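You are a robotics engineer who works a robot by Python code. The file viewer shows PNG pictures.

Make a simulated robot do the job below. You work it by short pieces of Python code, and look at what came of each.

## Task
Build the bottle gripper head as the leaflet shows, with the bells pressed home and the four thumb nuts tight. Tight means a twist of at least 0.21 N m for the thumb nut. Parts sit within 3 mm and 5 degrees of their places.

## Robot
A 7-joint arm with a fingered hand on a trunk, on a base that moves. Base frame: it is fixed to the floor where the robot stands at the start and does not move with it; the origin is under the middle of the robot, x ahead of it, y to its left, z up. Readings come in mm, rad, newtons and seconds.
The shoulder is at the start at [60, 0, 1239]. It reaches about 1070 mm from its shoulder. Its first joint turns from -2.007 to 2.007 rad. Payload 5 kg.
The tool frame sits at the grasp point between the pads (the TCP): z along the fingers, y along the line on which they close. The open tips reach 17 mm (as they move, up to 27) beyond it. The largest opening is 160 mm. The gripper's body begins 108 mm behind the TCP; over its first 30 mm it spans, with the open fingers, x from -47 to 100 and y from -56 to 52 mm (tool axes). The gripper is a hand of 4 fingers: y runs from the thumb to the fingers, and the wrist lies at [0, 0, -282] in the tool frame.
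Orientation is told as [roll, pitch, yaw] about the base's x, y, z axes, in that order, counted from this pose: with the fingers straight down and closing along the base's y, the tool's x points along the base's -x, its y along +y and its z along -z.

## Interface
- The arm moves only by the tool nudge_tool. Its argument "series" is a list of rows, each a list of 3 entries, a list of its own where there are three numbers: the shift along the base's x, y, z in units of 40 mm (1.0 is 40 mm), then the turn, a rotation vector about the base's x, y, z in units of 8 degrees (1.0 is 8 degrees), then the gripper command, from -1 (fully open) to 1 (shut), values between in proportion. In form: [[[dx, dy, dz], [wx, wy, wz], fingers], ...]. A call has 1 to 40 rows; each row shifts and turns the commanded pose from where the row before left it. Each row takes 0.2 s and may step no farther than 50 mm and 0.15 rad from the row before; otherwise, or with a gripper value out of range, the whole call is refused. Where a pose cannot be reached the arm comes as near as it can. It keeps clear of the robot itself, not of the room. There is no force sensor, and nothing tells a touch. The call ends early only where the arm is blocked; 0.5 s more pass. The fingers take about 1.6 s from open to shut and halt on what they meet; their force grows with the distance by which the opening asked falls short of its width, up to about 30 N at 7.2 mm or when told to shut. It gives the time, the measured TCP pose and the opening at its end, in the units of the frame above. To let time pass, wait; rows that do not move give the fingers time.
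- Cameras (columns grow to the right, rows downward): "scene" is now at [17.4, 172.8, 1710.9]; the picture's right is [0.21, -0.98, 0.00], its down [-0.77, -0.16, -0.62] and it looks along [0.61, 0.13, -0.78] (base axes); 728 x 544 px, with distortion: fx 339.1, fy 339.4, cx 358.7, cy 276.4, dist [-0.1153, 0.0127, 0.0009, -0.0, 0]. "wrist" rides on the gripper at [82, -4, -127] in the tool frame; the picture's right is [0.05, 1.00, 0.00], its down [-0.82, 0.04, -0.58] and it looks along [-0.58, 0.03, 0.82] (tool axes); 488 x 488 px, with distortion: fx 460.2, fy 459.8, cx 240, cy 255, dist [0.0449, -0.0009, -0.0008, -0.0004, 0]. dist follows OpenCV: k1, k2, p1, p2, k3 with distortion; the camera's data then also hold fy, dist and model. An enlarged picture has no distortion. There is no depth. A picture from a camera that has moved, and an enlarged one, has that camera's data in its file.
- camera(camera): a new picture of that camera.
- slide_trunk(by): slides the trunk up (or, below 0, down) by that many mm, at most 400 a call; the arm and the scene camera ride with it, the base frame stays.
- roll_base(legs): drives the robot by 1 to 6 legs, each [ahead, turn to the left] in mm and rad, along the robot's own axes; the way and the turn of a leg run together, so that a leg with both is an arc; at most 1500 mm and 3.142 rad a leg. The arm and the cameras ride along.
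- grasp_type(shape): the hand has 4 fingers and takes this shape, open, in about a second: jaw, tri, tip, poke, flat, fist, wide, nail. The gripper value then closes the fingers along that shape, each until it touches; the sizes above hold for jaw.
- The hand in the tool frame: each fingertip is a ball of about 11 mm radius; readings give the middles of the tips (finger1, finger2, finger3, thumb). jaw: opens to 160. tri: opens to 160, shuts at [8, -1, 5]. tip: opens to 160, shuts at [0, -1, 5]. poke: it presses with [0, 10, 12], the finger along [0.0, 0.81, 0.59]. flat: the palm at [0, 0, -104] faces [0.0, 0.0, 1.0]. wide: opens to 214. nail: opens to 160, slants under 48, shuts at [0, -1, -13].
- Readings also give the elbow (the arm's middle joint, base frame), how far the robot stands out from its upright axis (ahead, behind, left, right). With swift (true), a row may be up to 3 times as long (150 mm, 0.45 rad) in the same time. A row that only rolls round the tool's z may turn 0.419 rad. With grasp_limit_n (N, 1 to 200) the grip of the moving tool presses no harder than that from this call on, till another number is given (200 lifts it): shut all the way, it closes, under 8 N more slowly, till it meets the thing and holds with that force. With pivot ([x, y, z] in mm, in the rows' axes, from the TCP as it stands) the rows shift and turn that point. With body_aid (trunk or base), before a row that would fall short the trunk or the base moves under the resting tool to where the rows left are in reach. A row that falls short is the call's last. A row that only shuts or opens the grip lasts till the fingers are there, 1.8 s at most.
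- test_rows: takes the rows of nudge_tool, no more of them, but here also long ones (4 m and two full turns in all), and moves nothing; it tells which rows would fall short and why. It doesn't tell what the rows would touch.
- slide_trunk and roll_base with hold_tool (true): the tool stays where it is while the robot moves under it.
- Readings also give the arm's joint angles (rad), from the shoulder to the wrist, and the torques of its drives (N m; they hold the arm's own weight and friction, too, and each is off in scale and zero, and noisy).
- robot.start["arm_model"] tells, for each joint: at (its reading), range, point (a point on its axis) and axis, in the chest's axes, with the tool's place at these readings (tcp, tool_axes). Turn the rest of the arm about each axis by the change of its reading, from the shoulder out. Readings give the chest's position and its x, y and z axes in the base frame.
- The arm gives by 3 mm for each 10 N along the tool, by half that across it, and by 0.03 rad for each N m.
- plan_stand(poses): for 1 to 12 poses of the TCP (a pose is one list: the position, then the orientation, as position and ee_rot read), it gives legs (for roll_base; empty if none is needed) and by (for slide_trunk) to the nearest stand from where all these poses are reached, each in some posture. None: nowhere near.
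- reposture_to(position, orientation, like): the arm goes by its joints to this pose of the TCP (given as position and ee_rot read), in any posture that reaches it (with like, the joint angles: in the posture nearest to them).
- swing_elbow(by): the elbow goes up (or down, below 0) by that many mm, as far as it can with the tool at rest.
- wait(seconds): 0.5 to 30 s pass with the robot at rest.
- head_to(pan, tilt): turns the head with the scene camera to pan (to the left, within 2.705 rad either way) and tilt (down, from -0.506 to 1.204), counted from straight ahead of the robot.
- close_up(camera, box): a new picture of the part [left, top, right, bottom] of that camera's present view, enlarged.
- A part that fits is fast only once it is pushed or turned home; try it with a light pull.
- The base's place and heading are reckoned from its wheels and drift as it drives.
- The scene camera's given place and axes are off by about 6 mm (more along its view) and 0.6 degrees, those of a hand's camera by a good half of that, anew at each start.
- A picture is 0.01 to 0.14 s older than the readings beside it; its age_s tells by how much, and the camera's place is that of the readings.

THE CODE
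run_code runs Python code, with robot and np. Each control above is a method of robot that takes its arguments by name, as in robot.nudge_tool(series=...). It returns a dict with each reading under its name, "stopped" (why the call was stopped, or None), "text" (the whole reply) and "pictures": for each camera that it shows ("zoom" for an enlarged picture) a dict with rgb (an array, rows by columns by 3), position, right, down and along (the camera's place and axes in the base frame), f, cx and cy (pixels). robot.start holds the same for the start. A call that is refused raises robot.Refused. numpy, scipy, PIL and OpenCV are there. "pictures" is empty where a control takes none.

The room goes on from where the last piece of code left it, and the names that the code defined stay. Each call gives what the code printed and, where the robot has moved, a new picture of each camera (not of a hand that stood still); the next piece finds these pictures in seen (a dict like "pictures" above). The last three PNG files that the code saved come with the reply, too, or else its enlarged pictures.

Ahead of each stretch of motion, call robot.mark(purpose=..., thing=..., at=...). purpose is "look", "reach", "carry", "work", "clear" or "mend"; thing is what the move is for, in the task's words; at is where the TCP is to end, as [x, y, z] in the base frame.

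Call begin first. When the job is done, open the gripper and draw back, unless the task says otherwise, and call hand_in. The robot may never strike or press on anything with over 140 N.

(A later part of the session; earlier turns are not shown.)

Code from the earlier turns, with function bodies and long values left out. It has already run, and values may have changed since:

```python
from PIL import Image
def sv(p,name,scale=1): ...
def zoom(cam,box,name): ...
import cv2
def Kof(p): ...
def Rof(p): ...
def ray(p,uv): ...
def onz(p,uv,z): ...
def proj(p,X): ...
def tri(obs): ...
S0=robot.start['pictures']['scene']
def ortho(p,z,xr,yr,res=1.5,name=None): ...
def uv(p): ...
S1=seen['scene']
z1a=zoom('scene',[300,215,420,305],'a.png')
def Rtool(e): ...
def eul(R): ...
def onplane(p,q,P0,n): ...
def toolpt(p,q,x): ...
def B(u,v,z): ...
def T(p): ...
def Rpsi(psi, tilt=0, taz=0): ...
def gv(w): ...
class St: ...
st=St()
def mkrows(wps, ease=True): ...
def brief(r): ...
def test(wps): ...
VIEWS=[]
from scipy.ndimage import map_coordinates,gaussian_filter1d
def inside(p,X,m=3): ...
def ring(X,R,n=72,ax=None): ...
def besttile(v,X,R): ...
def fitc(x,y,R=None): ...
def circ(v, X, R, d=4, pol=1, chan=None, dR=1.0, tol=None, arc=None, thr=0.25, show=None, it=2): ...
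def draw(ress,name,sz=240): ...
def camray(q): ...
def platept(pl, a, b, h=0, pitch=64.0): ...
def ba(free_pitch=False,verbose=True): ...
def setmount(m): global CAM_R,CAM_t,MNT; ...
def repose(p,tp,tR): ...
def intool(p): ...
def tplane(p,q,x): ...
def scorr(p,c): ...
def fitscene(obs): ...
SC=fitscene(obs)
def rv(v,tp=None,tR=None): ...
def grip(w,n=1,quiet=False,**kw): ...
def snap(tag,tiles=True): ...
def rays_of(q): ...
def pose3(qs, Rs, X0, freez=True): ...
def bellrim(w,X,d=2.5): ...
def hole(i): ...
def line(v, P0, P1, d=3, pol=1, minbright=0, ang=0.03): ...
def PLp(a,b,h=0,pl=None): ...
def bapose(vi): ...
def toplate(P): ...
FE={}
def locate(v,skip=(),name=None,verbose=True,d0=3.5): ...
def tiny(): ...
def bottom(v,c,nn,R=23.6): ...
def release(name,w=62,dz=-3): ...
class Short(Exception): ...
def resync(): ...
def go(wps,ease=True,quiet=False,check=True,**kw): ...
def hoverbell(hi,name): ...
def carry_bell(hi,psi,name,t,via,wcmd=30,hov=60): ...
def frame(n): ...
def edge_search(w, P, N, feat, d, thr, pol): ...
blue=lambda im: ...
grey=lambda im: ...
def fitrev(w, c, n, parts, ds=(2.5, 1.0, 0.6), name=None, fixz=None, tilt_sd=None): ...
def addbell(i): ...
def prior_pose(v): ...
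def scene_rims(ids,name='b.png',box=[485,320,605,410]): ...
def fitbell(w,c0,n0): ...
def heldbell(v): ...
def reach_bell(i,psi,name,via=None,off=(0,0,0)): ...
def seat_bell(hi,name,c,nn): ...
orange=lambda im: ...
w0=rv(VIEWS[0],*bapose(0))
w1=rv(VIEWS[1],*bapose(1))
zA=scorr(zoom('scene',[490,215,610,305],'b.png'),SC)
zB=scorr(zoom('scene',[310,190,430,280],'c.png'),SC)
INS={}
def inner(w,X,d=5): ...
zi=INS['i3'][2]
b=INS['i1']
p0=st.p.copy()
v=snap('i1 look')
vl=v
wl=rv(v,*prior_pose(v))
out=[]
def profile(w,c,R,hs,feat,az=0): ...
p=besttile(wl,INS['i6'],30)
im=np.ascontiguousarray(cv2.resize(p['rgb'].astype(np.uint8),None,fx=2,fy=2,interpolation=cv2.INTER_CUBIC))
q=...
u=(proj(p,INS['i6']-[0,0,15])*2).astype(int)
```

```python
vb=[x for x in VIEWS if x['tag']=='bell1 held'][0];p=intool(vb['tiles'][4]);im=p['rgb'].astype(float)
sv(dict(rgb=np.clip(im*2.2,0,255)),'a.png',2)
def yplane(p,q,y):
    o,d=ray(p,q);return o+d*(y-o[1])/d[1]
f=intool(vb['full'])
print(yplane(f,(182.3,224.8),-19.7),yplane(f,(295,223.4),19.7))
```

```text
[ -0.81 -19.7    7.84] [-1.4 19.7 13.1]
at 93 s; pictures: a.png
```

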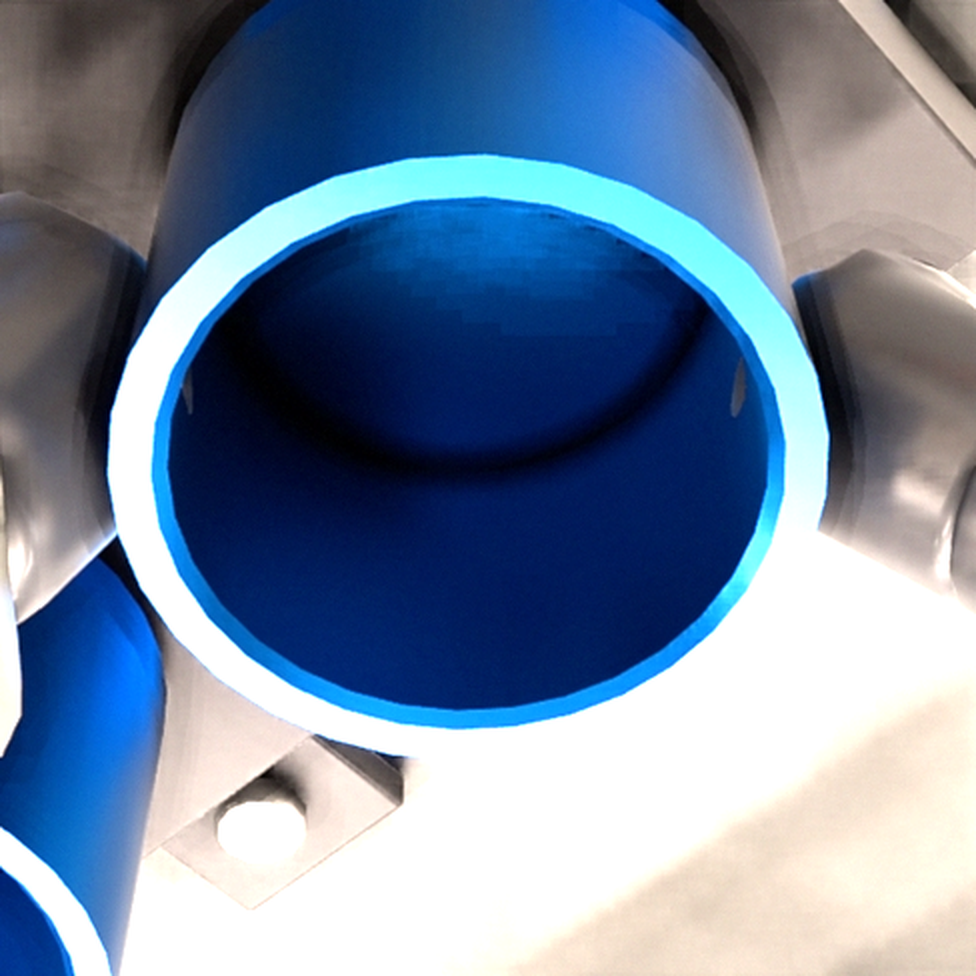

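```python
red=lambda im:im[...,0]
INSM=[('c',22.4,0,(100,260),orange,-1,1.5),('c',17.35,0,(-75,75),red,1,1.5),('c',19.15,39.2,(-55,55),orange,-1,1.0)]
def fitins(w,c0,n0=(0,0,1.),name=None,d=4,tsd=0.02):
    c,nn,info=fitrev(w,c0,n0,INSM[:2],ds=(d,1.5),tilt_sd=tsd)
    c,nn,info=fitrev(w,c,nn,INSM,ds=(1.3,.7),name=name);return c,nn,info
c,nn,info=fitins(rv(vl),INS['i1'],name='b.png');print(T(c),np.degrees(uv(nn)),info)
tg=np.r_[c[:2],c[2]+5.5]+st.R@[0.5,0,0]
r=go([dict(p=tg+[0,0,25],v=40),dict(p=tg,v=16)])
v=snap('i1 open');c,nn,info=fitins(rv(v),c,name='a.png');print('in tool',st.R.T@(c-st.p),np.degrees(uv(nn)),info)
```

```text
[807.83  20.77 912.46] [-2.71 -3.14] [(45, 54, 0.01), (34, 49, 0.0), (15, 37, 0.09)]
t 94.4 stop None uvz [808.49  22.24 918.3 ] cmd [808.1   20.35 917.96] rot [0.002, 0.006, 2.599] w 60.7 
  q [-0.384, 0.684, 0.024, 1.468, -0.34, 1.161, 2.702] tq [-0.09, -31.04, 0.42, -10.13, 0.02, -0.07, -0.05] chest z 1108.3
Traceback (most recent call last):
  File "code64", line 9, in <module>
    v=snap('i1 open');c,nn,info=fitins(rv(v),c,name='a.png');print('in tool',st.R.T@(c-st.p),np.degrees(uv(nn)),info)
                                ~~~~~~^^^^^^^^^^^^^^^^^^^^^^
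  File "code64", line 5, in fitins
    c,nn,info=fitrev(w,c,nn,INSM,ds=(1.3,.7),name=name);return c,nn,info
              ~~~~~~^^^^^^^^^^^^^^^^^^^^^^^^^^^^^^^^^^^
  File "code48", line 47, in fitrev
    u=proj(full,c);S=4;h=int(max(p[1] for p in parts)*full['f']/np.linalg.norm(c-o)*1.3+25);uu=np.atleast_2d(proj(full,o+np.vstack([m[3] for m in M])*100));u=(uu.min(0)+uu.max(0))/2;h=np.ptp(uu,axis=0).max()/2+12;S=350/h
                                                                                                             ~~~~^^^^^^^^^^^^^^^^^^^^^^^^^^^^^^^^^^^^^^^^^
  File "code5", line 14, in proj
    u=u[:,0]; return u if len(u)>1 else u[0]
      ~^^^^^
TypeError: 'NoneType' object is not subscriptable
at 94 s; pictures: scene, wrist, b.png
```

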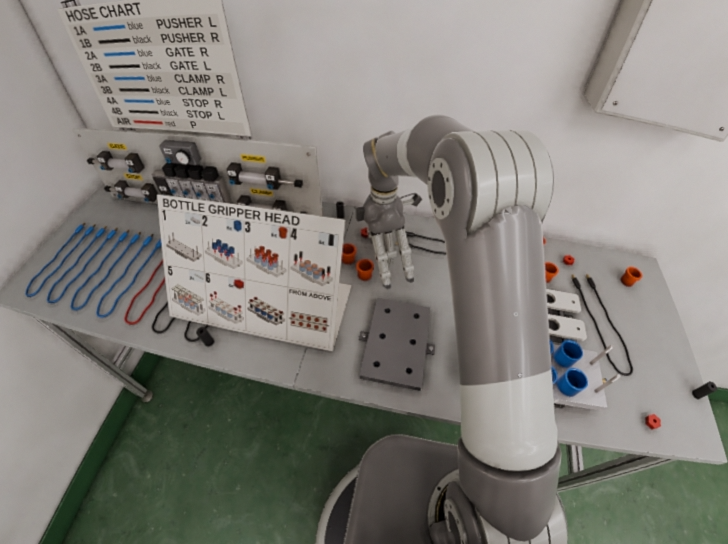

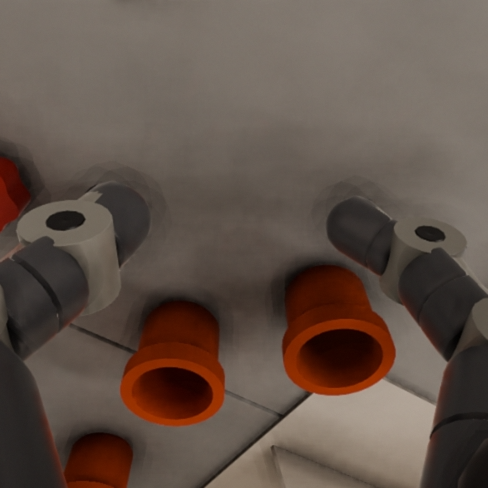

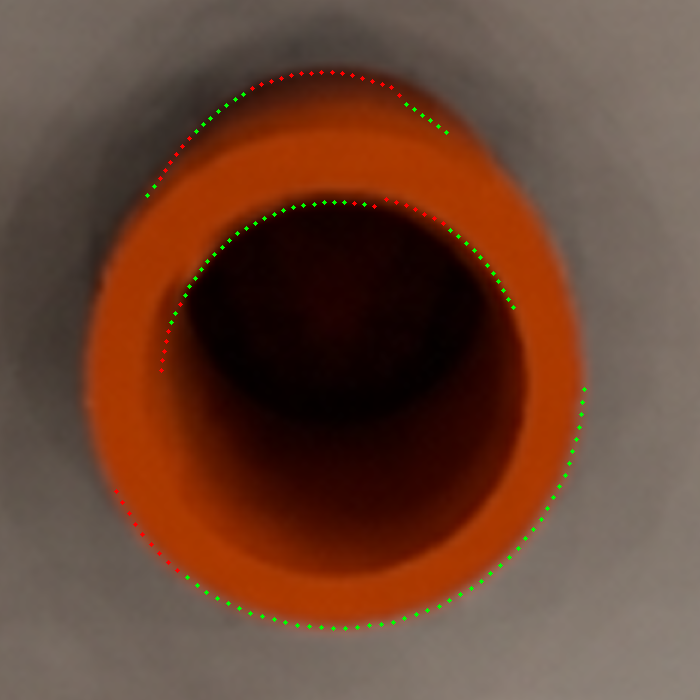

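```python
v=VIEWS[-1];w=rv(v,*prior_pose(v));out=[]
for nm,q0 in [('i1',(339,355)),('i5',(173,392))]:
    q=inner(w,onz(w['full'],q0,917));out.append(q);print(nm,T(q['X']),q['R'],q['frac'],'was',T(INS[nm]))
zB2=scorr(zoom('scene',[310,200,430,290],'b.png'),SC)
for q in out:
    q2=inner(zB2,q['X'],d=4)
    if q2: print('scene',T(q2['X']),q2['R'],q2['frac'])
draw(out,'a.png',400);print(st.r['text'])
```

```text
i1 [741.65  47.34 917.  ] 17.37251059609067 0.8194444444444444 was [808.62  19.08 916.98]
i5 [786.18 104.38 917.  ] 17.275431471817356 0.9166666666666666 was [784.48 104.76 916.98]
scene [739.96  47.44 917.  ] 17.32504250103728 0.8819444444444444
scene [784.5  104.58 917.  ] 17.334192949842947 0.6944444444444444
time_s: 94.4
position: [709.6, 388.1, 918.3]
ee_rot: [0.002, 0.006, 2.599]
grip_width: 60.7
shape: tip
fingertips: [[29.8, 125.7, -15.3], [0.4, 40.9, 7.4], [-30.0, 124.6, -15.2], [-0.4, -43.0, 3.5]]
joint angles: [-0.384, 0.684, 0.024, 1.468, -0.34, 1.161, 2.702]
joint torques: [-0.09, -31.04, 0.42, -10.13, 0.02, -0.07, -0.05]
elbow: [490.5, 114.2, 1382.6]
joints allow a turn about the tool's z of: [1.92, -6.109]
trunk travel left (down, up): [-718.0, 272.0]
robot x, y, heading: [262.2, -123.6, 0.489]
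stands out: [721.0, 302.0, 345.0, 345.0]
chest position: [261.9, -124.6, 1108.3]
chest axes: [[0.8826, 0.4702, 0.0001], [-0.4702, 0.8826, -0.0001], [-0.0001, 0.0, 1.0]]
head pan, tilt: [0.208, 0.902]
at 94 s; pictures: b.png, a.png
```

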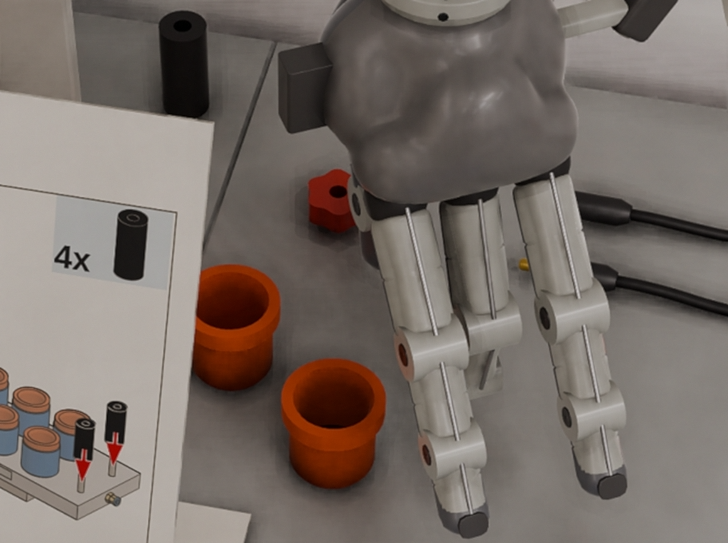

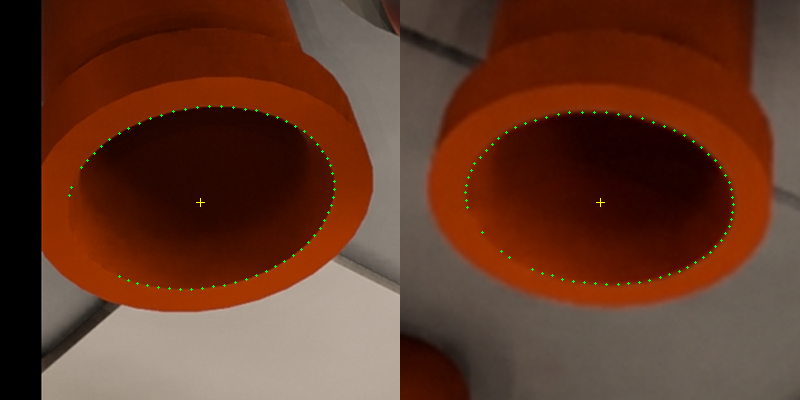

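```python
Pt,Rt=prior_pose(v)
def tooly(p,q,y): return Rt.T@(onplane(p,q,Pt+Rt[:,1]*y,Rt[:,1])-Pt)
for q in [(280,52),(287,131),(322,44),(326,125)]: print('box',tooly(zB2,q,10))
INS['i1']=B(740,47.4,917)
# inner rim: use the far/side half, where the wall is lit, and the near half only close to the prediction
def fitins(w,c0,n0=(0,0,1.),name=None,d=3.5,fixz=None,tsd=0.01):
    P=[('c',22.4,0,(100,260),orange,-1,1.5)]
    c,nn,info=fitrev(w,c0,n0,P,ds=(d,1.5),tilt_sd=0.002,fixz=fixz or (c0[2],1.0))
    c,nn,info=fitrev(w,c,nn,INSM,ds=(1.0,.7),name=name,tilt_sd=tsd,fixz=fixz);return c,nn,info
for vv,X in ((vl,B(810,19.4,917)),(vl,INS['i5']+B(1.7,.6,0)),(vl,INS['i6']),(v,B(741.6,47.3,917)),(v,B(786.2,104.4,917))):
    c,nn,info=fitins(rv(vv,*prior_pose(vv)),X,name='a.png' if X[1]<400 else 'b.png');print(T(c),np.degrees(uv(nn)),info)
```

```text
box [ -70.15   10.   -164.22]
box [ -67.45   10.   -124.07]
box [ -53.54   10.   -163.58]
box [ -51.35   10.   -122.51]
[810.22  19.45 916.51] [ 0.34 -0.65] [(54, 54, 0.0), (51, 51, 0.0), (36, 37, -0.01)]
[785.83 106.02 915.74] [ 0.04 -0.57] [(54, 54, 0.0), (43, 51, 0.01), (37, 37, -0.01)]
[772.93 224.71 917.21] [-0.08 -0.03] [(54, 54, -0.01), (51, 51, -0.01), (28, 37, -0.05)]
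[741.    47.85 916.2 ] [ 0.08 -0.21] [(54, 54, 0.01), (48, 51, 0.01), (37, 37, -0.1)]
[785.71 105.12 916.4 ] [ 0.04 -0.19] [(54, 54, 0.01), (49, 51, 0.0), (30, 37, -0.05)]
at 94 s; pictures: a.png, b.png
```

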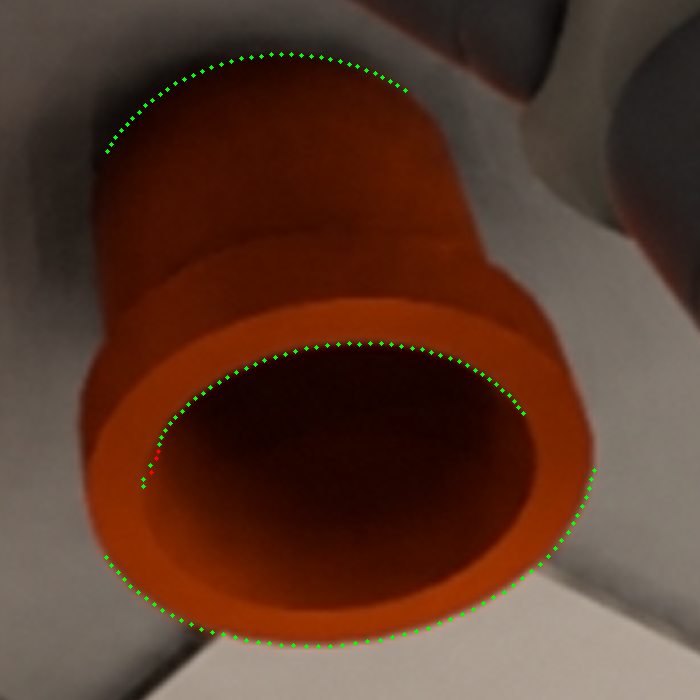

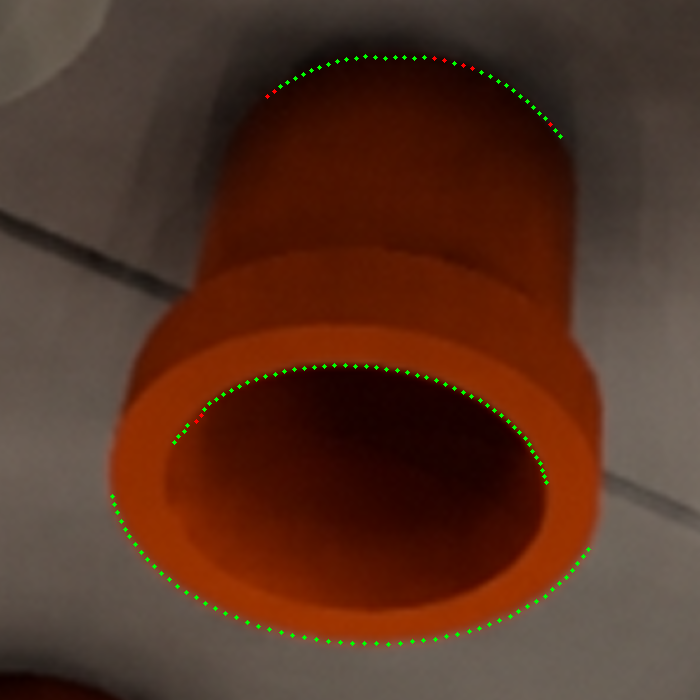

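```python
b=INS['i1'];robot.mark(purpose='mend',thing='insert 1',at=(b+[0,0,5.5]).tolist());p0=st.p.copy()
r=go([dict(p=p0+[0,0,40],v=25,b=15),dict(p=b+[0,0,38],R=Rpsi(-180),w=62,v=25)])
v=snap('i1 hover');c,nn,info=fitins(rv(v),b,name='a.png');print(T(c),'in tool',st.R.T@(c-st.p),np.degrees(uv(nn)),info)
```

```text
t 96.8 stop None uvz [740.31  48.59 954.8 ] cmd [740.   47.4 955. ] rot [0.001, 0.005, -2.667] w 60.7 
  q [-0.302, 0.534, 0.251, 1.644, -0.469, 1.148, 1.878] tq [-0.39, -26.95, 2.23, -10.55, -0.26, -0.04, -0.03] chest z 1106.5
[739.07  46.39 915.84] in tool [-0.93  1.01 39.16] [ 0.09 -0.24] [(54, 54, -0.0), (30, 50, -0.04), (37, 37, -0.01)]
at 97 s; pictures: scene, wrist, a.png
```

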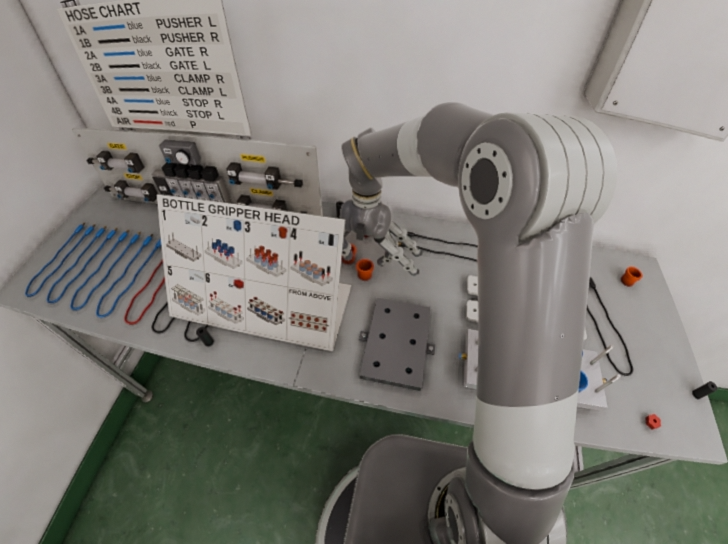

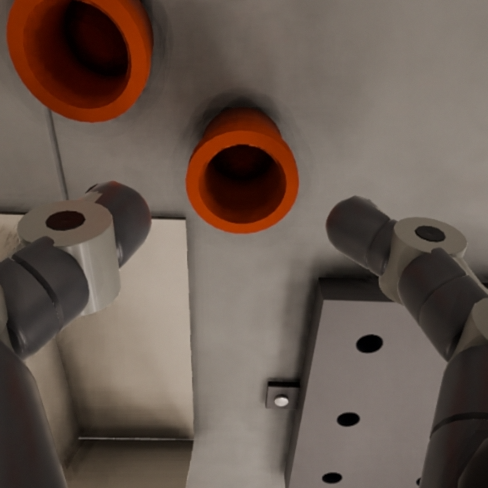

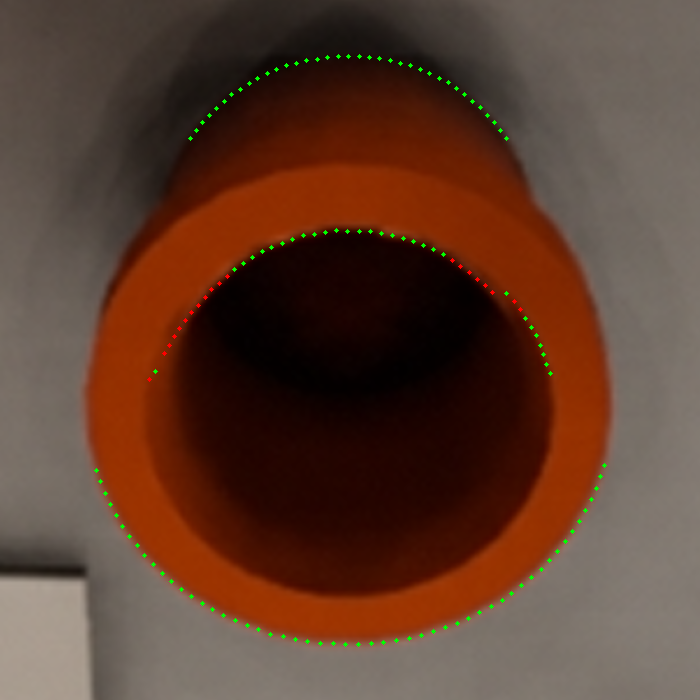

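```python
INSM=[('c',22.4,0,(95,265),orange,-1,1.5),('c',17.35,0,(50,310),red,1,0.8),('c',19.15,39.2,(-55,55),orange,-1,1.0)]
c,nn,info=fitins(rv(v),b);t=st.R.T@(c-st.p);print(t,info)
r=go([dict(p=st.p+st.R@(t-[-0.5,-0.3,5.3]),v=14)])
v=snap('i1 open');c,nn,info=fitins(rv(v),st.p+st.R@[-.5,0,5.3],name='a.png');print(T(c),'in tool',st.R.T@(c-st.p),np.degrees(uv(nn)),info)
```

```text
[-0.41  0.95 38.44] [(57, 57, -0.05), (78, 87, 0.05), (37, 37, -0.01)]
t 97.8 stop None uvz [741.2   47.91 921.7 ] cmd [740.09  46.15 921.86] rot [0.0, 0.002, -2.67] w 60.7 
  q [-0.307, 0.576, 0.239, 1.669, -0.454, 1.068, 1.911] tq [-0.84, -27.53, 2.39, -9.84, -0.17, -0.11, -0.03] chest z 1106.5
[739.57  46.64 916.49] in tool [-0.52 -0.49  5.37] [ 0.61 -0.14] [(57, 57, -0.05), (80, 87, 0.05), (37, 37, -0.02)]
at 98 s; pictures: scene, wrist, a.png
```

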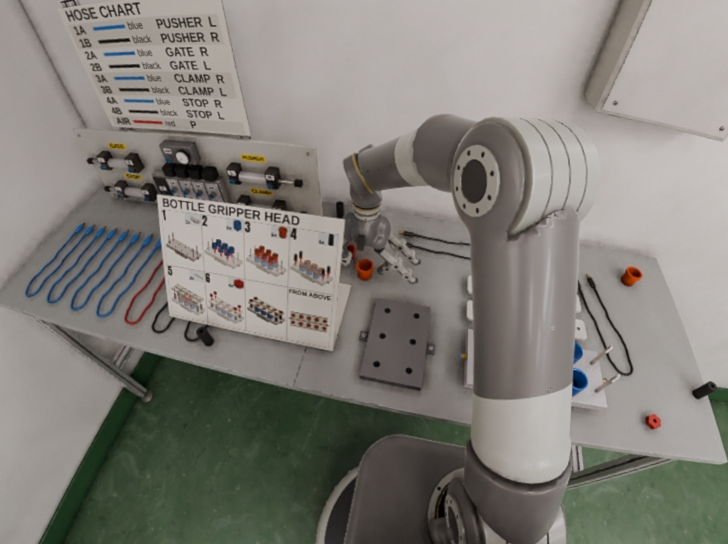

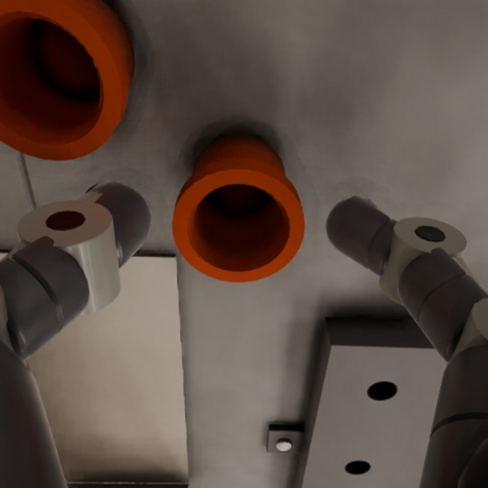

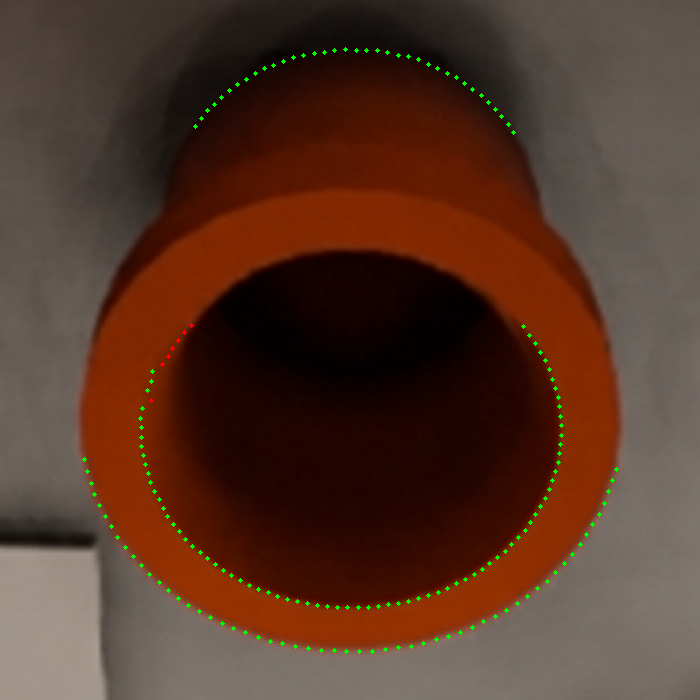

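```python
r=grip(0,grasp_limit_n=10)
v=snap('i1 held');c,nn,info=fitins(rv(v),st.p+st.R@[-.5,0,5.3],name='a.png',tsd=0.05);print(T(c),'in tool',st.R.T@(c-st.p),np.degrees(uv(nn)),info);print(r['fingertips'])
zoom('scene',[335,220,425,288],'b.png')
```

```text
t 99.5 stop None uvz [741.16  48.04 921.6 ] cmd [740.09  46.15 921.86] rot [0.0, 0.002, -2.67] w 39.1 
  q [-0.307, 0.576, 0.239, 1.669, -0.454, 1.068, 1.913] tq [-0.62, -27.87, 2.53, -9.84, -0.12, -0.09, -0.12] chest z 1106.5
  tips [0.7, 29.3, 6.2] [-0.8, -31.4, 3.6]
[739.41  46.08 916.83] in tool [-0.68  0.07  5.04] [ 0.42 -0.69] [(56, 57, -0.03), (74, 87, 0.03), (37, 37, -0.01)]
[[29.7, 111.4, -3.6], [0.7, 29.3, 6.2], [-29.6, 111.1, -4.0], [-0.8, -31.4, 3.6]]
at 99 s; pictures: scene, wrist, a.png, b.png
```

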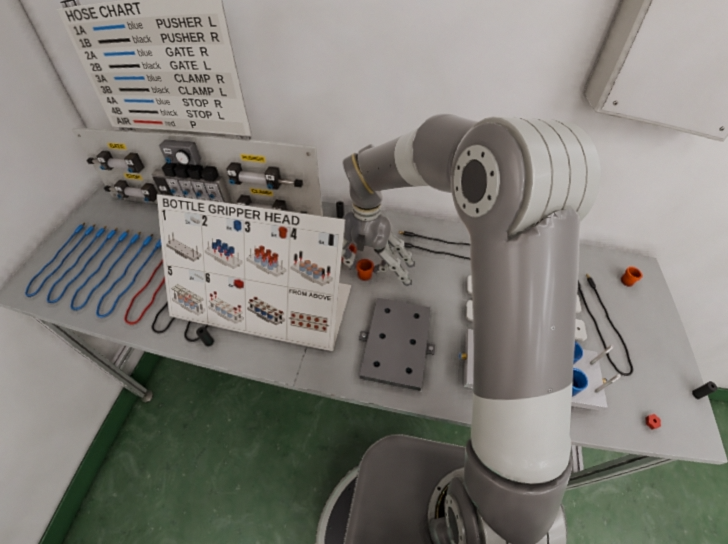

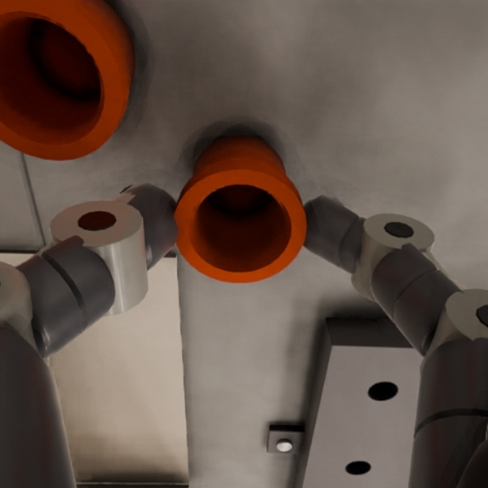

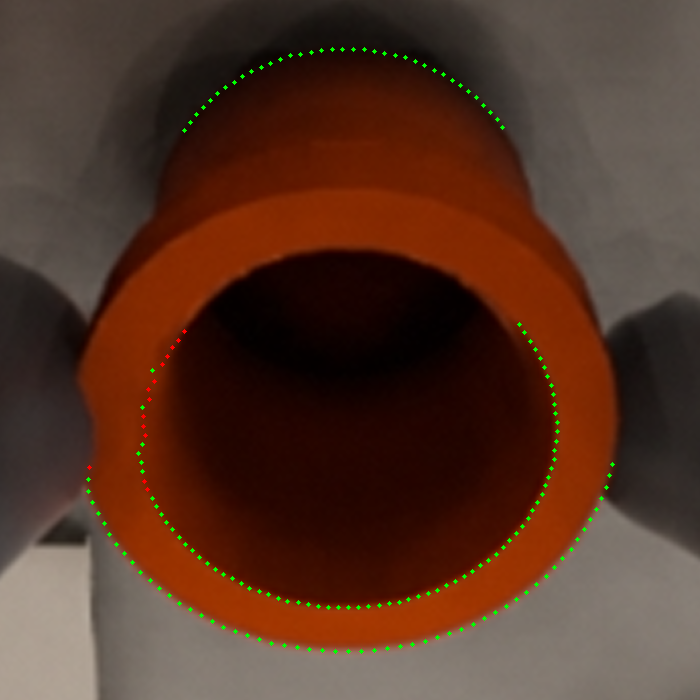

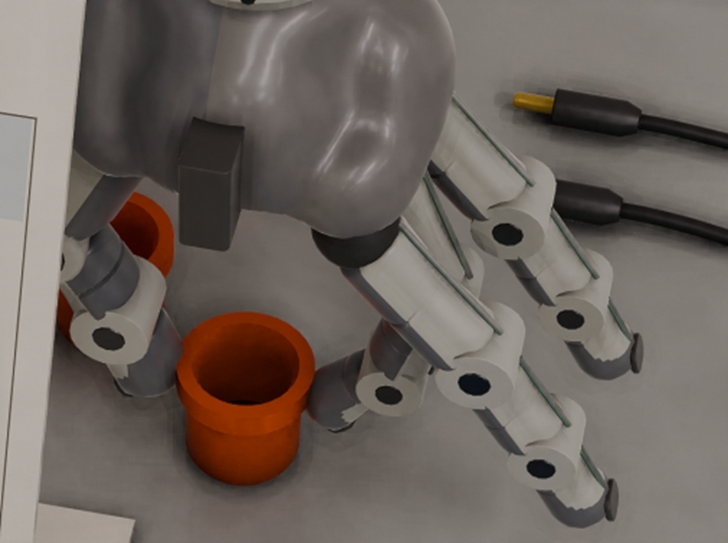

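```python
for i in range(6): addbell(i)
def rimpt(i): return hole(i)+[0,0,39.6]
def heldins(v,name=None):
    tp,tR=v['true'];c,nn,info=fitins(rv(v,tp,tR),tp+tR@st.t,tR@st.n,name=name,tsd=None if st.tilted else 0.1);st.t=tR.T@(c-tp);st.n=tR.T@nn
    print('insert in tool',st.t,'tilt deg (u,v)',np.degrees(uv(nn)),info);return c,nn
def hoverins(hi,name):
    h=rimpt(hi);v=snap(name+' hover');locate(v,name='a.png');c,nn=heldins(v,'b.png');print('top',T(c)-T(h),'foot',T(c-41*nn)-T(h));return v,c,nn
st.t=st.R.T@(c-st.p);st.n=st.R.T@nn;st.tilted=False
h=rimpt(5);R=Rpsi(-225);p0=st.p.copy();robot.mark(purpose='carry',thing='insert 1',at=(h+[0,0,14]).tolist())
r=go([dict(p=p0+[0,0,22],v=14),dict(p=p0+B(5,-25,75),b=30),dict(p=B(640,-200,1066),R=Rpsi(-205),b=60),dict(p=h+[0,0,100],R=R,b=25),dict(p=h+[0,0,49]-R@st.t,v=25)])
v,c,nn=hoverins(5,'insert 1')
```

```text
t 103.6 stop None uvz [ 515.83 -431.79 1014.2 ] cmd [ 516.37 -432.18 1014.3 ] rot [0.0, 0.001, 2.826] w 39.1 
  q [0.333, -0.093, -0.295, 2.299, -0.328, 1.091, 1.473] tq [-0.71, -11.95, 1.29, -9.91, -0.24, -0.14, -0.09] chest z 1109.5
loc {'back': (18, np.float64(0.04)), 'front': (40, np.float64(0.05)), 'right': (15, np.float64(0.06)), 'b1': (30, np.float64(0.23)), 'bo1': (41, np.float64(0.11)), 'bo2': (54, np.float64(0.13))} 
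  true-cmd [-0.68 -1.72 -0.75] [ 6.7  -2.97 -4.99] true-prior [ 0.08 -1.76 -0.18  6.02 -2.77 -3.41] sd [0.08 0.1  0.08 1.   0.88 0.47]
insert in tool [0.32 0.22 4.21] tilt deg (u,v) [-0.05 -1.55] [(55, 56, -0.03), (87, 87, 0.03), (37, 37, -0.02)]
top [-0.05 -2.51 49.07] foot [-0.01 -1.4   8.09]
at 104 s; pictures: scene, wrist, a.png, b.png
```

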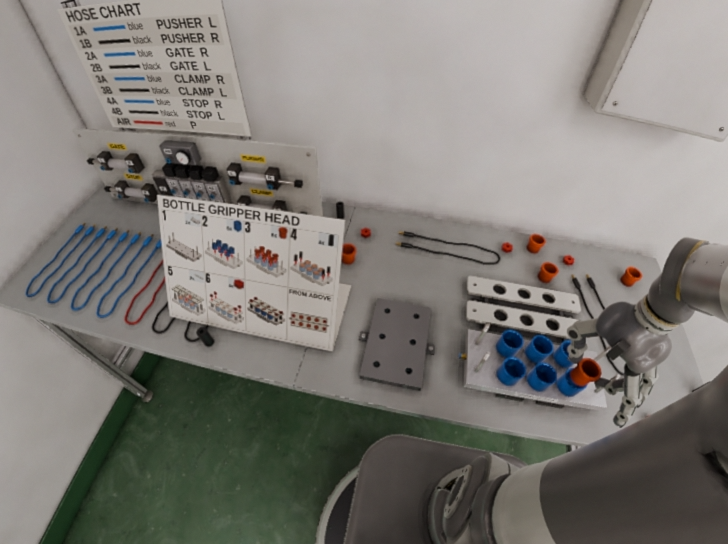

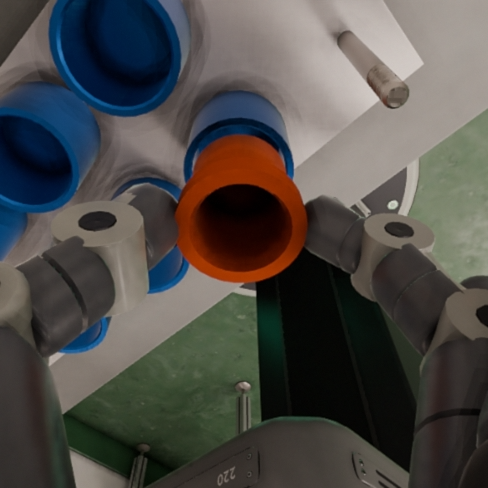

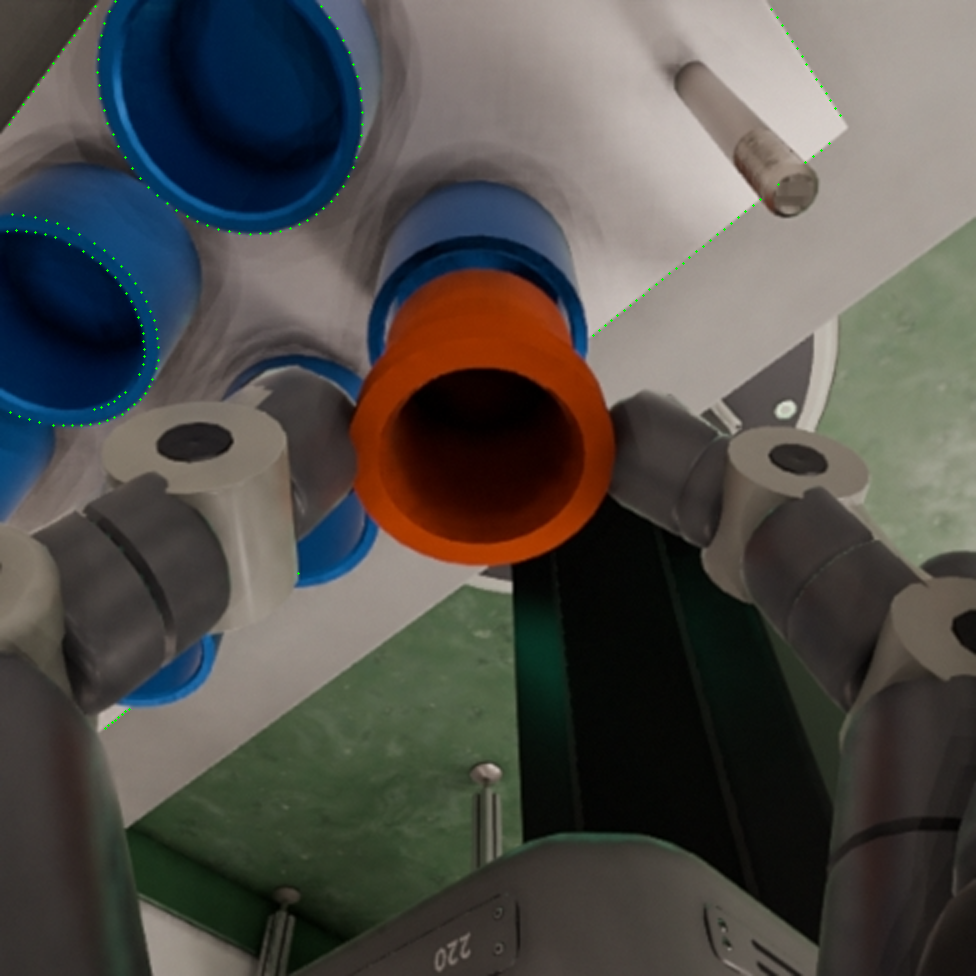

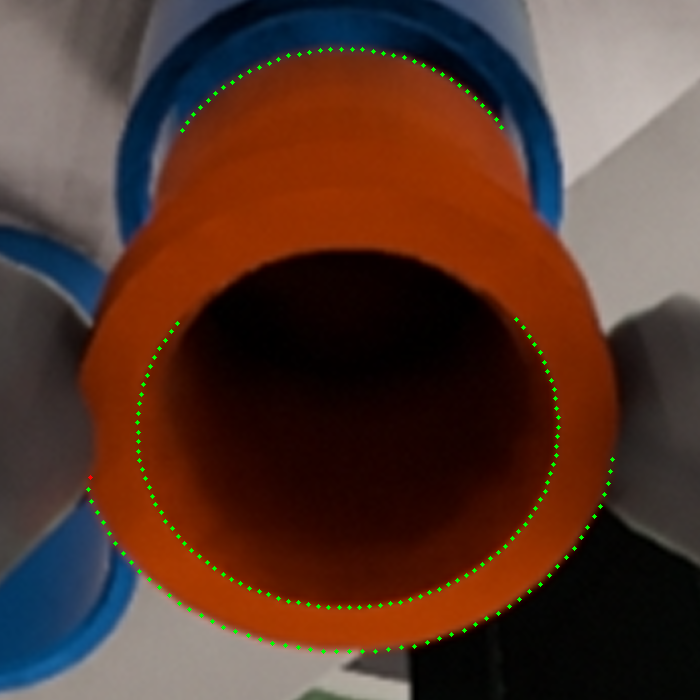

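```python
def lower_ins(hi,name,c,nn,left=1.5):
    h=rimpt(hi);e=h-(c-41*nn);e[2]=0;e2=h-c;e2[2]=0;dz=c[2]-h[2]-9;p0=st.p.copy()
    robot.mark(purpose='carry',thing=name,at=(p0+e2+[0,0,-dz]).tolist())
    r=go([dict(p=p0+e+[0,0,-3],v=3),dict(p=p0+e+[0,0,-13],v=5),dict(p=p0+e2+[0,0,-dz+8],v=8),dict(p=p0+e2+[0,0,-dz+left],v=4)],ease=False)
    v=snap(name+' in');locate(v);c,nn=heldins(v,'b.png');d=T(c)-T(h);print('top',d);return d
d=lower_ins(5,'insert 1',c,nn)
zoom('scene',[530,335,620,403],'a.png')
```

```text
t 105.4 stop None uvz [ 516.32 -427.55  976.2 ] cmd [ 516.41 -429.67  975.73] rot [0.002, -0.001, 2.826] w 39.3 
  q [0.333, -0.03, -0.298, 2.349, -0.267, 0.958, 1.499] tq [-1.03, -11.7, 0.53, -8.79, 0.25, -0.13, -0.08] chest z 1109.6
loc {'front': (43, np.float64(0.07)), 'right': (17, np.float64(0.04)), 'b1': (18, np.float64(0.24)), 'bo1': (30, np.float64(0.2)), 'bo2': (55, np.float64(0.17)), 'bo4': (39, np.float64(0.12))} 
  true-cmd [-0.75 -1.66  0.38] [ 0.75 -1.64 -4.6 ] true-prior [ 0.59 -2.32 -0.25  1.63 -3.25 -1.86] sd [0.06 0.06 0.06 1.   0.9  0.61]
insert in tool [0.44 0.63 3.81] tilt deg (u,v) [-0.78 -0.92] [(52, 56, -0.06), (85, 86, 0.04), (0, 0, None)]
top [-0.3  -0.35 12.03]
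at 105 s; pictures: scene, wrist, b.png, a.png
```

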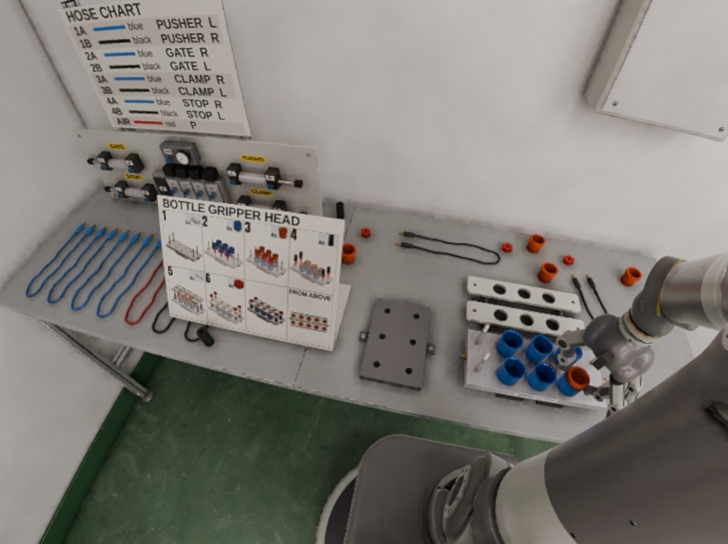

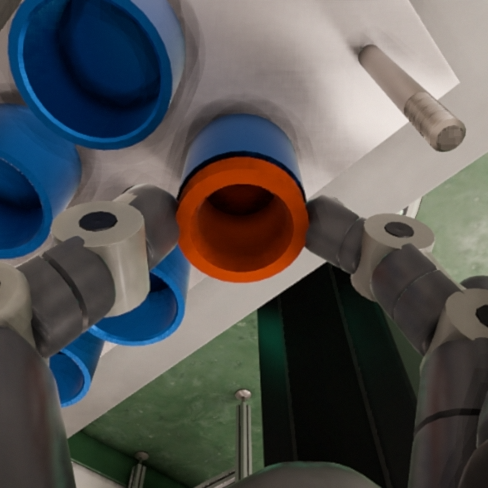

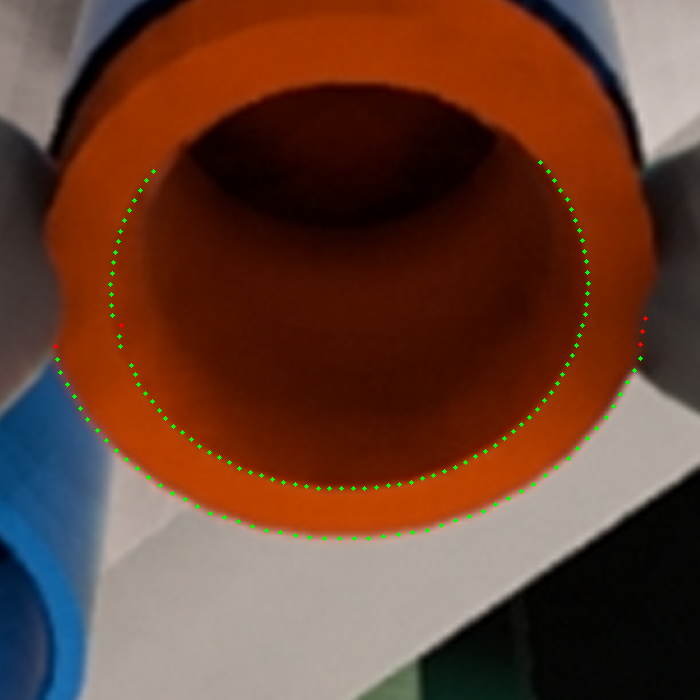

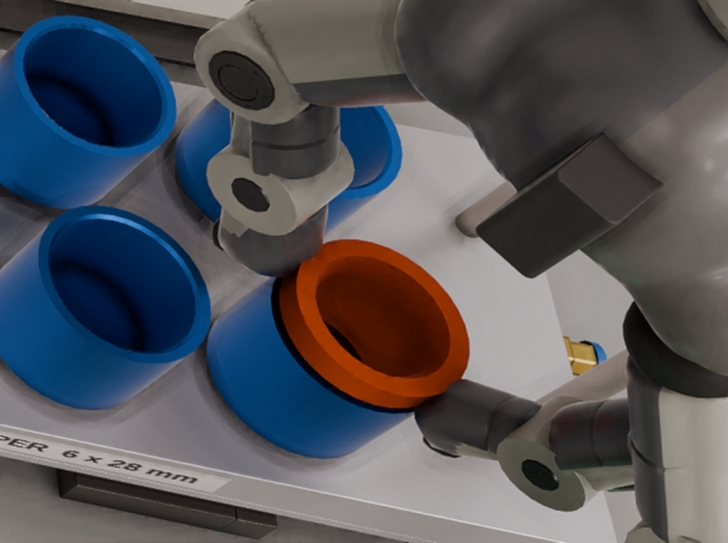

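```python
def let_go(name,w=58,dz=-2.5,n=2):
    robot.mark(purpose='clear',thing=name,at=(st.p+[0,0,70]).tolist())
    rows=[[[0,0,dz/40],[0,0,0],gv(st.w)],[[0,0,0],[0,0,0],gv(w)]]
    r=robot.nudge_tool(series=rows);st.p=st.p+[0,0,dz];st.w=w;st.r=r;print('released',r['grip_width'],r['time_s']);return r
r=let_go('insert 1')
v=snap('insert 1 free');locate(v);st.t=st.t+[0,0,1];c,nn=heldins(v,'b.png');print('top',T(c)-T(rimpt(5)))
zoom('scene',[530,335,620,403],'a.png')
```

```text
released 58.9 107.0
loc {'front': (43, np.float64(0.12)), 'right': (17, np.float64(0.05)), 'bo1': (19, np.float64(0.21)), 'bo5': (39, np.float64(0.21)), 'b4': (41, np.float64(0.13)), 'bo4': (45, np.float64(0.1))} 
  true-cmd [ 0.57 -0.95 -0.33] [-1.76  0.18 -1.46] true-prior [ 0.84 -1.1  -0.06 -2.18  0.34  0.82] sd [0.06 0.06 0.06 0.96 0.89 0.68]
insert in tool [-0.23  1.54  1.99] tilt deg (u,v) [0.1  0.33] [(57, 57, -0.07), (84, 86, 0.05), (0, 0, None)]
top [-0.1   0.2  10.65]
at 107 s; pictures: scene, wrist, b.png, a.png
```

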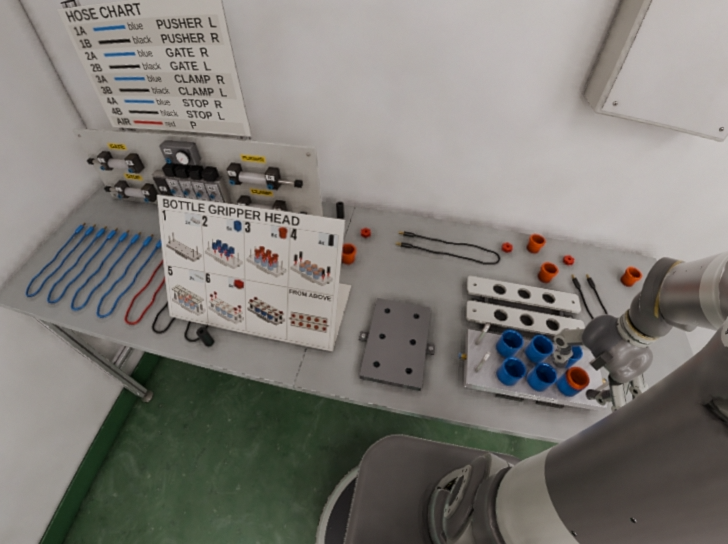

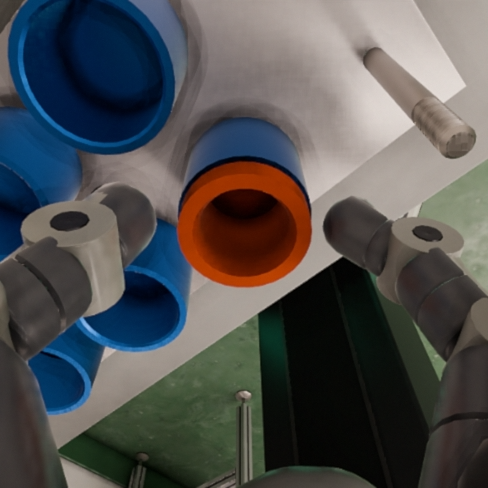

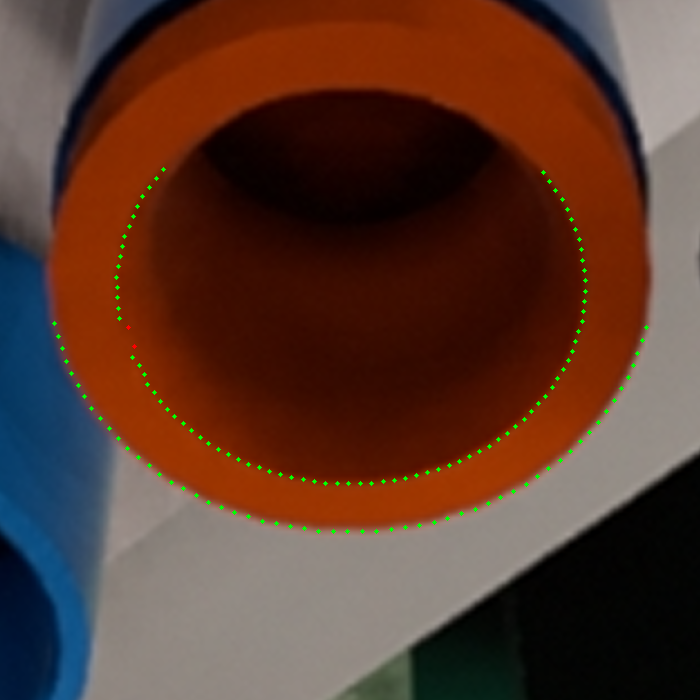

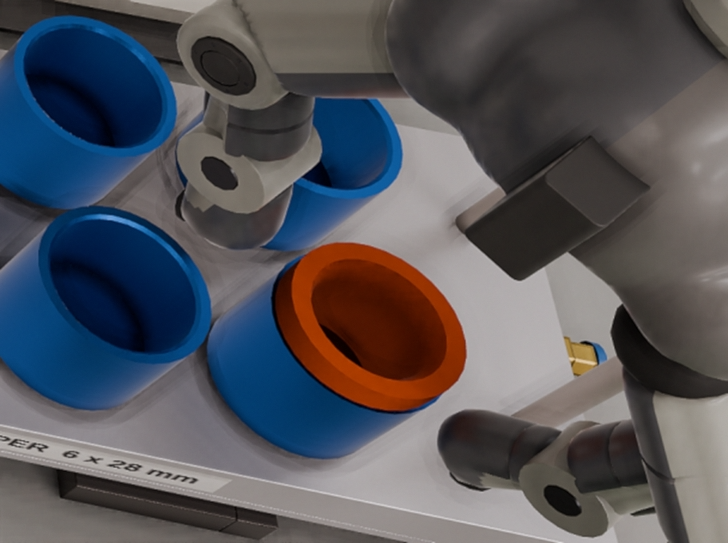

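```python
def gap(p,h):
    im=p['rgb'].astype(float);e1=p['position']-h;e1[2]=0;e1/=np.linalg.norm(e1);e2=np.cross([0,0,1.],e1);o=[]
    for a in np.radians([-25,0,25]):
        n=np.cos(a)*e1+np.sin(a)*e2;zs=np.arange(-5,14,0.05);row=[]
        for R,feat,sg,lo,hi in ((22.4,red,1,-4,5),(23.6,lambda im:im[...,2],-1,-5,3),(22.4,red,0,6,13)):
            u=proj(p,h+R*n+np.outer(zs,[0,0,1]));s=map_coordinates(feat(im),[u[:,1],u[:,0]],order=1);g=gaussian_filter1d(s,4,order=1);g=np.abs(g) if sg==0 else g*sg;g[(zs<lo)|(zs>hi)]=-9;row.append(zs[g.argmax()])
        o.append(row)
    return np.array(o)
zw_=repose(zoom('wrist',[170,130,320,280],'a.png'),*v['true']);print('flange foot, rim edge, flange top\n',gap(zw_,rimpt(5)))
zs_=scorr(zoom('scene',[545,358,605,403],'b.png'),SC);print(gap(zs_,rimpt(5)+B(.8,-.4,0)))
```

```text
flange foot, rim edge, flange top
 [[ 2.35  0.45 11.25]
 [ 2.25  0.45 11.15]
 [ 2.    0.55 10.9 ]]
[[0.05 0.35 9.15]
 [0.1  0.4  9.25]
 [0.2  0.45 9.3 ]]
at 107 s; pictures: a.png, b.png
```

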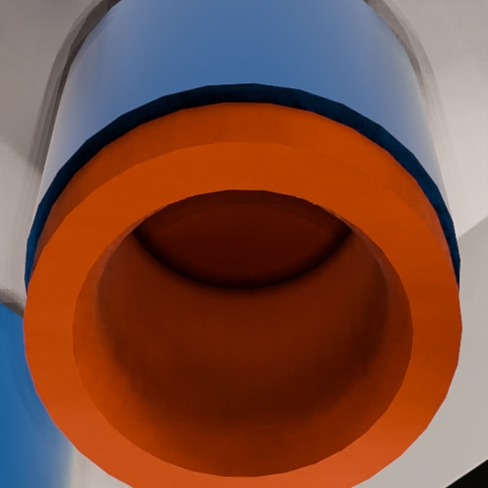

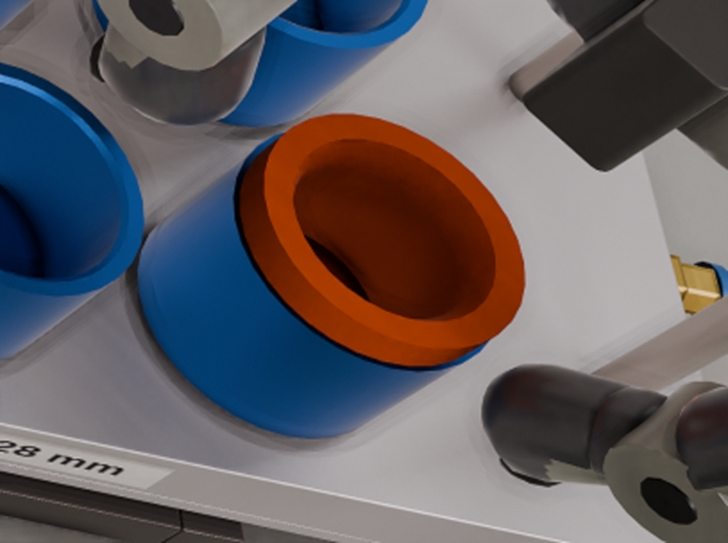

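```python
def addins(i):
    FE.pop('b%d'%i,None);FE.pop('bo%d'%i,None)
    FE['bo%d'%i]=('c',hole(i)+[0,0,39.6],23.6,0)
addins(5)
def reach_ins(key,name,R,via,hov=33):
    b=INS[key];robot.mark(purpose='reach',thing=name,at=(b-R@[-.5,-.3,5.3]).tolist());p0=st.p.copy()
    r=go([dict(p=p0+[0,0,18],v=16),dict(p=np.r_[p0[:2],1045],b=25)]+via+[dict(p=b-R@[-.5,-.3,5.3]+[0,0,hov],R=R,w=62,v=32)])
    v=snap(name+' above');c,nn,info=fitins(rv(v),b,name='a.png');t=st.R.T@(c-st.p);print(T(c)-T(b),'in tool',t,np.degrees(uv(nn)),info);return c,info
def take_ins(name,c,info):
    assert info[0][0]>35 and info[1][0]>40,'poor fit'
    r=go([dict(p=c-st.R@[-0.5,-0.3,5.3],v=14)])
    v=snap(name+' open');c,nn,info=fitins(rv(v),st.p+st.R@[-.5,0,5.3],name='a.png');t=st.R.T@(c-st.p);print('in tool',t,info)
    assert info[0][0]>35 and abs(t[0]+.5)<2 and abs(t[1])<3 and abs(t[2]-5.3)<2,'not centred'
    r=grip(0,grasp_limit_n=10)
    v=snap(name+' held');c,nn,info=fitins(rv(v),c,name='a.png',tsd=0.05);st.t=st.R.T@(c-st.p);st.n=st.R.T@nn;print('held',st.t,np.degrees(uv(nn)),info)
    assert 36<r['grip_width']<44
c,info=reach_ins('i5','insert 2',Rpsi(-180),[dict(p=B(770,-70,1040),R=Rpsi(-186),w=62,b=70),dict(p=B(784,100,1000),R=Rpsi(-180),b=25)])
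```

```text
t 111.3 stop None uvz [786.1  105.36 953.4 ] cmd [784.98 104.46 955.28] rot [0.002, 0.001, -2.671] w 61.1 
  q [-0.394, 0.698, 0.218, 1.363, -0.518, 1.295, 1.862] tq [-0.05, -31.17, 2.84, -10.35, 0.03, -0.1, -0.08] chest z 1109.6
[ 0.97 -1.52 -0.61] in tool [ 0.47  1.22 38.91] [ 0.21 -0.28] [(57, 57, -0.04), (75, 87, 0.04), (37, 37, -0.01)]
at 111 s; pictures: scene, wrist, a.png
```

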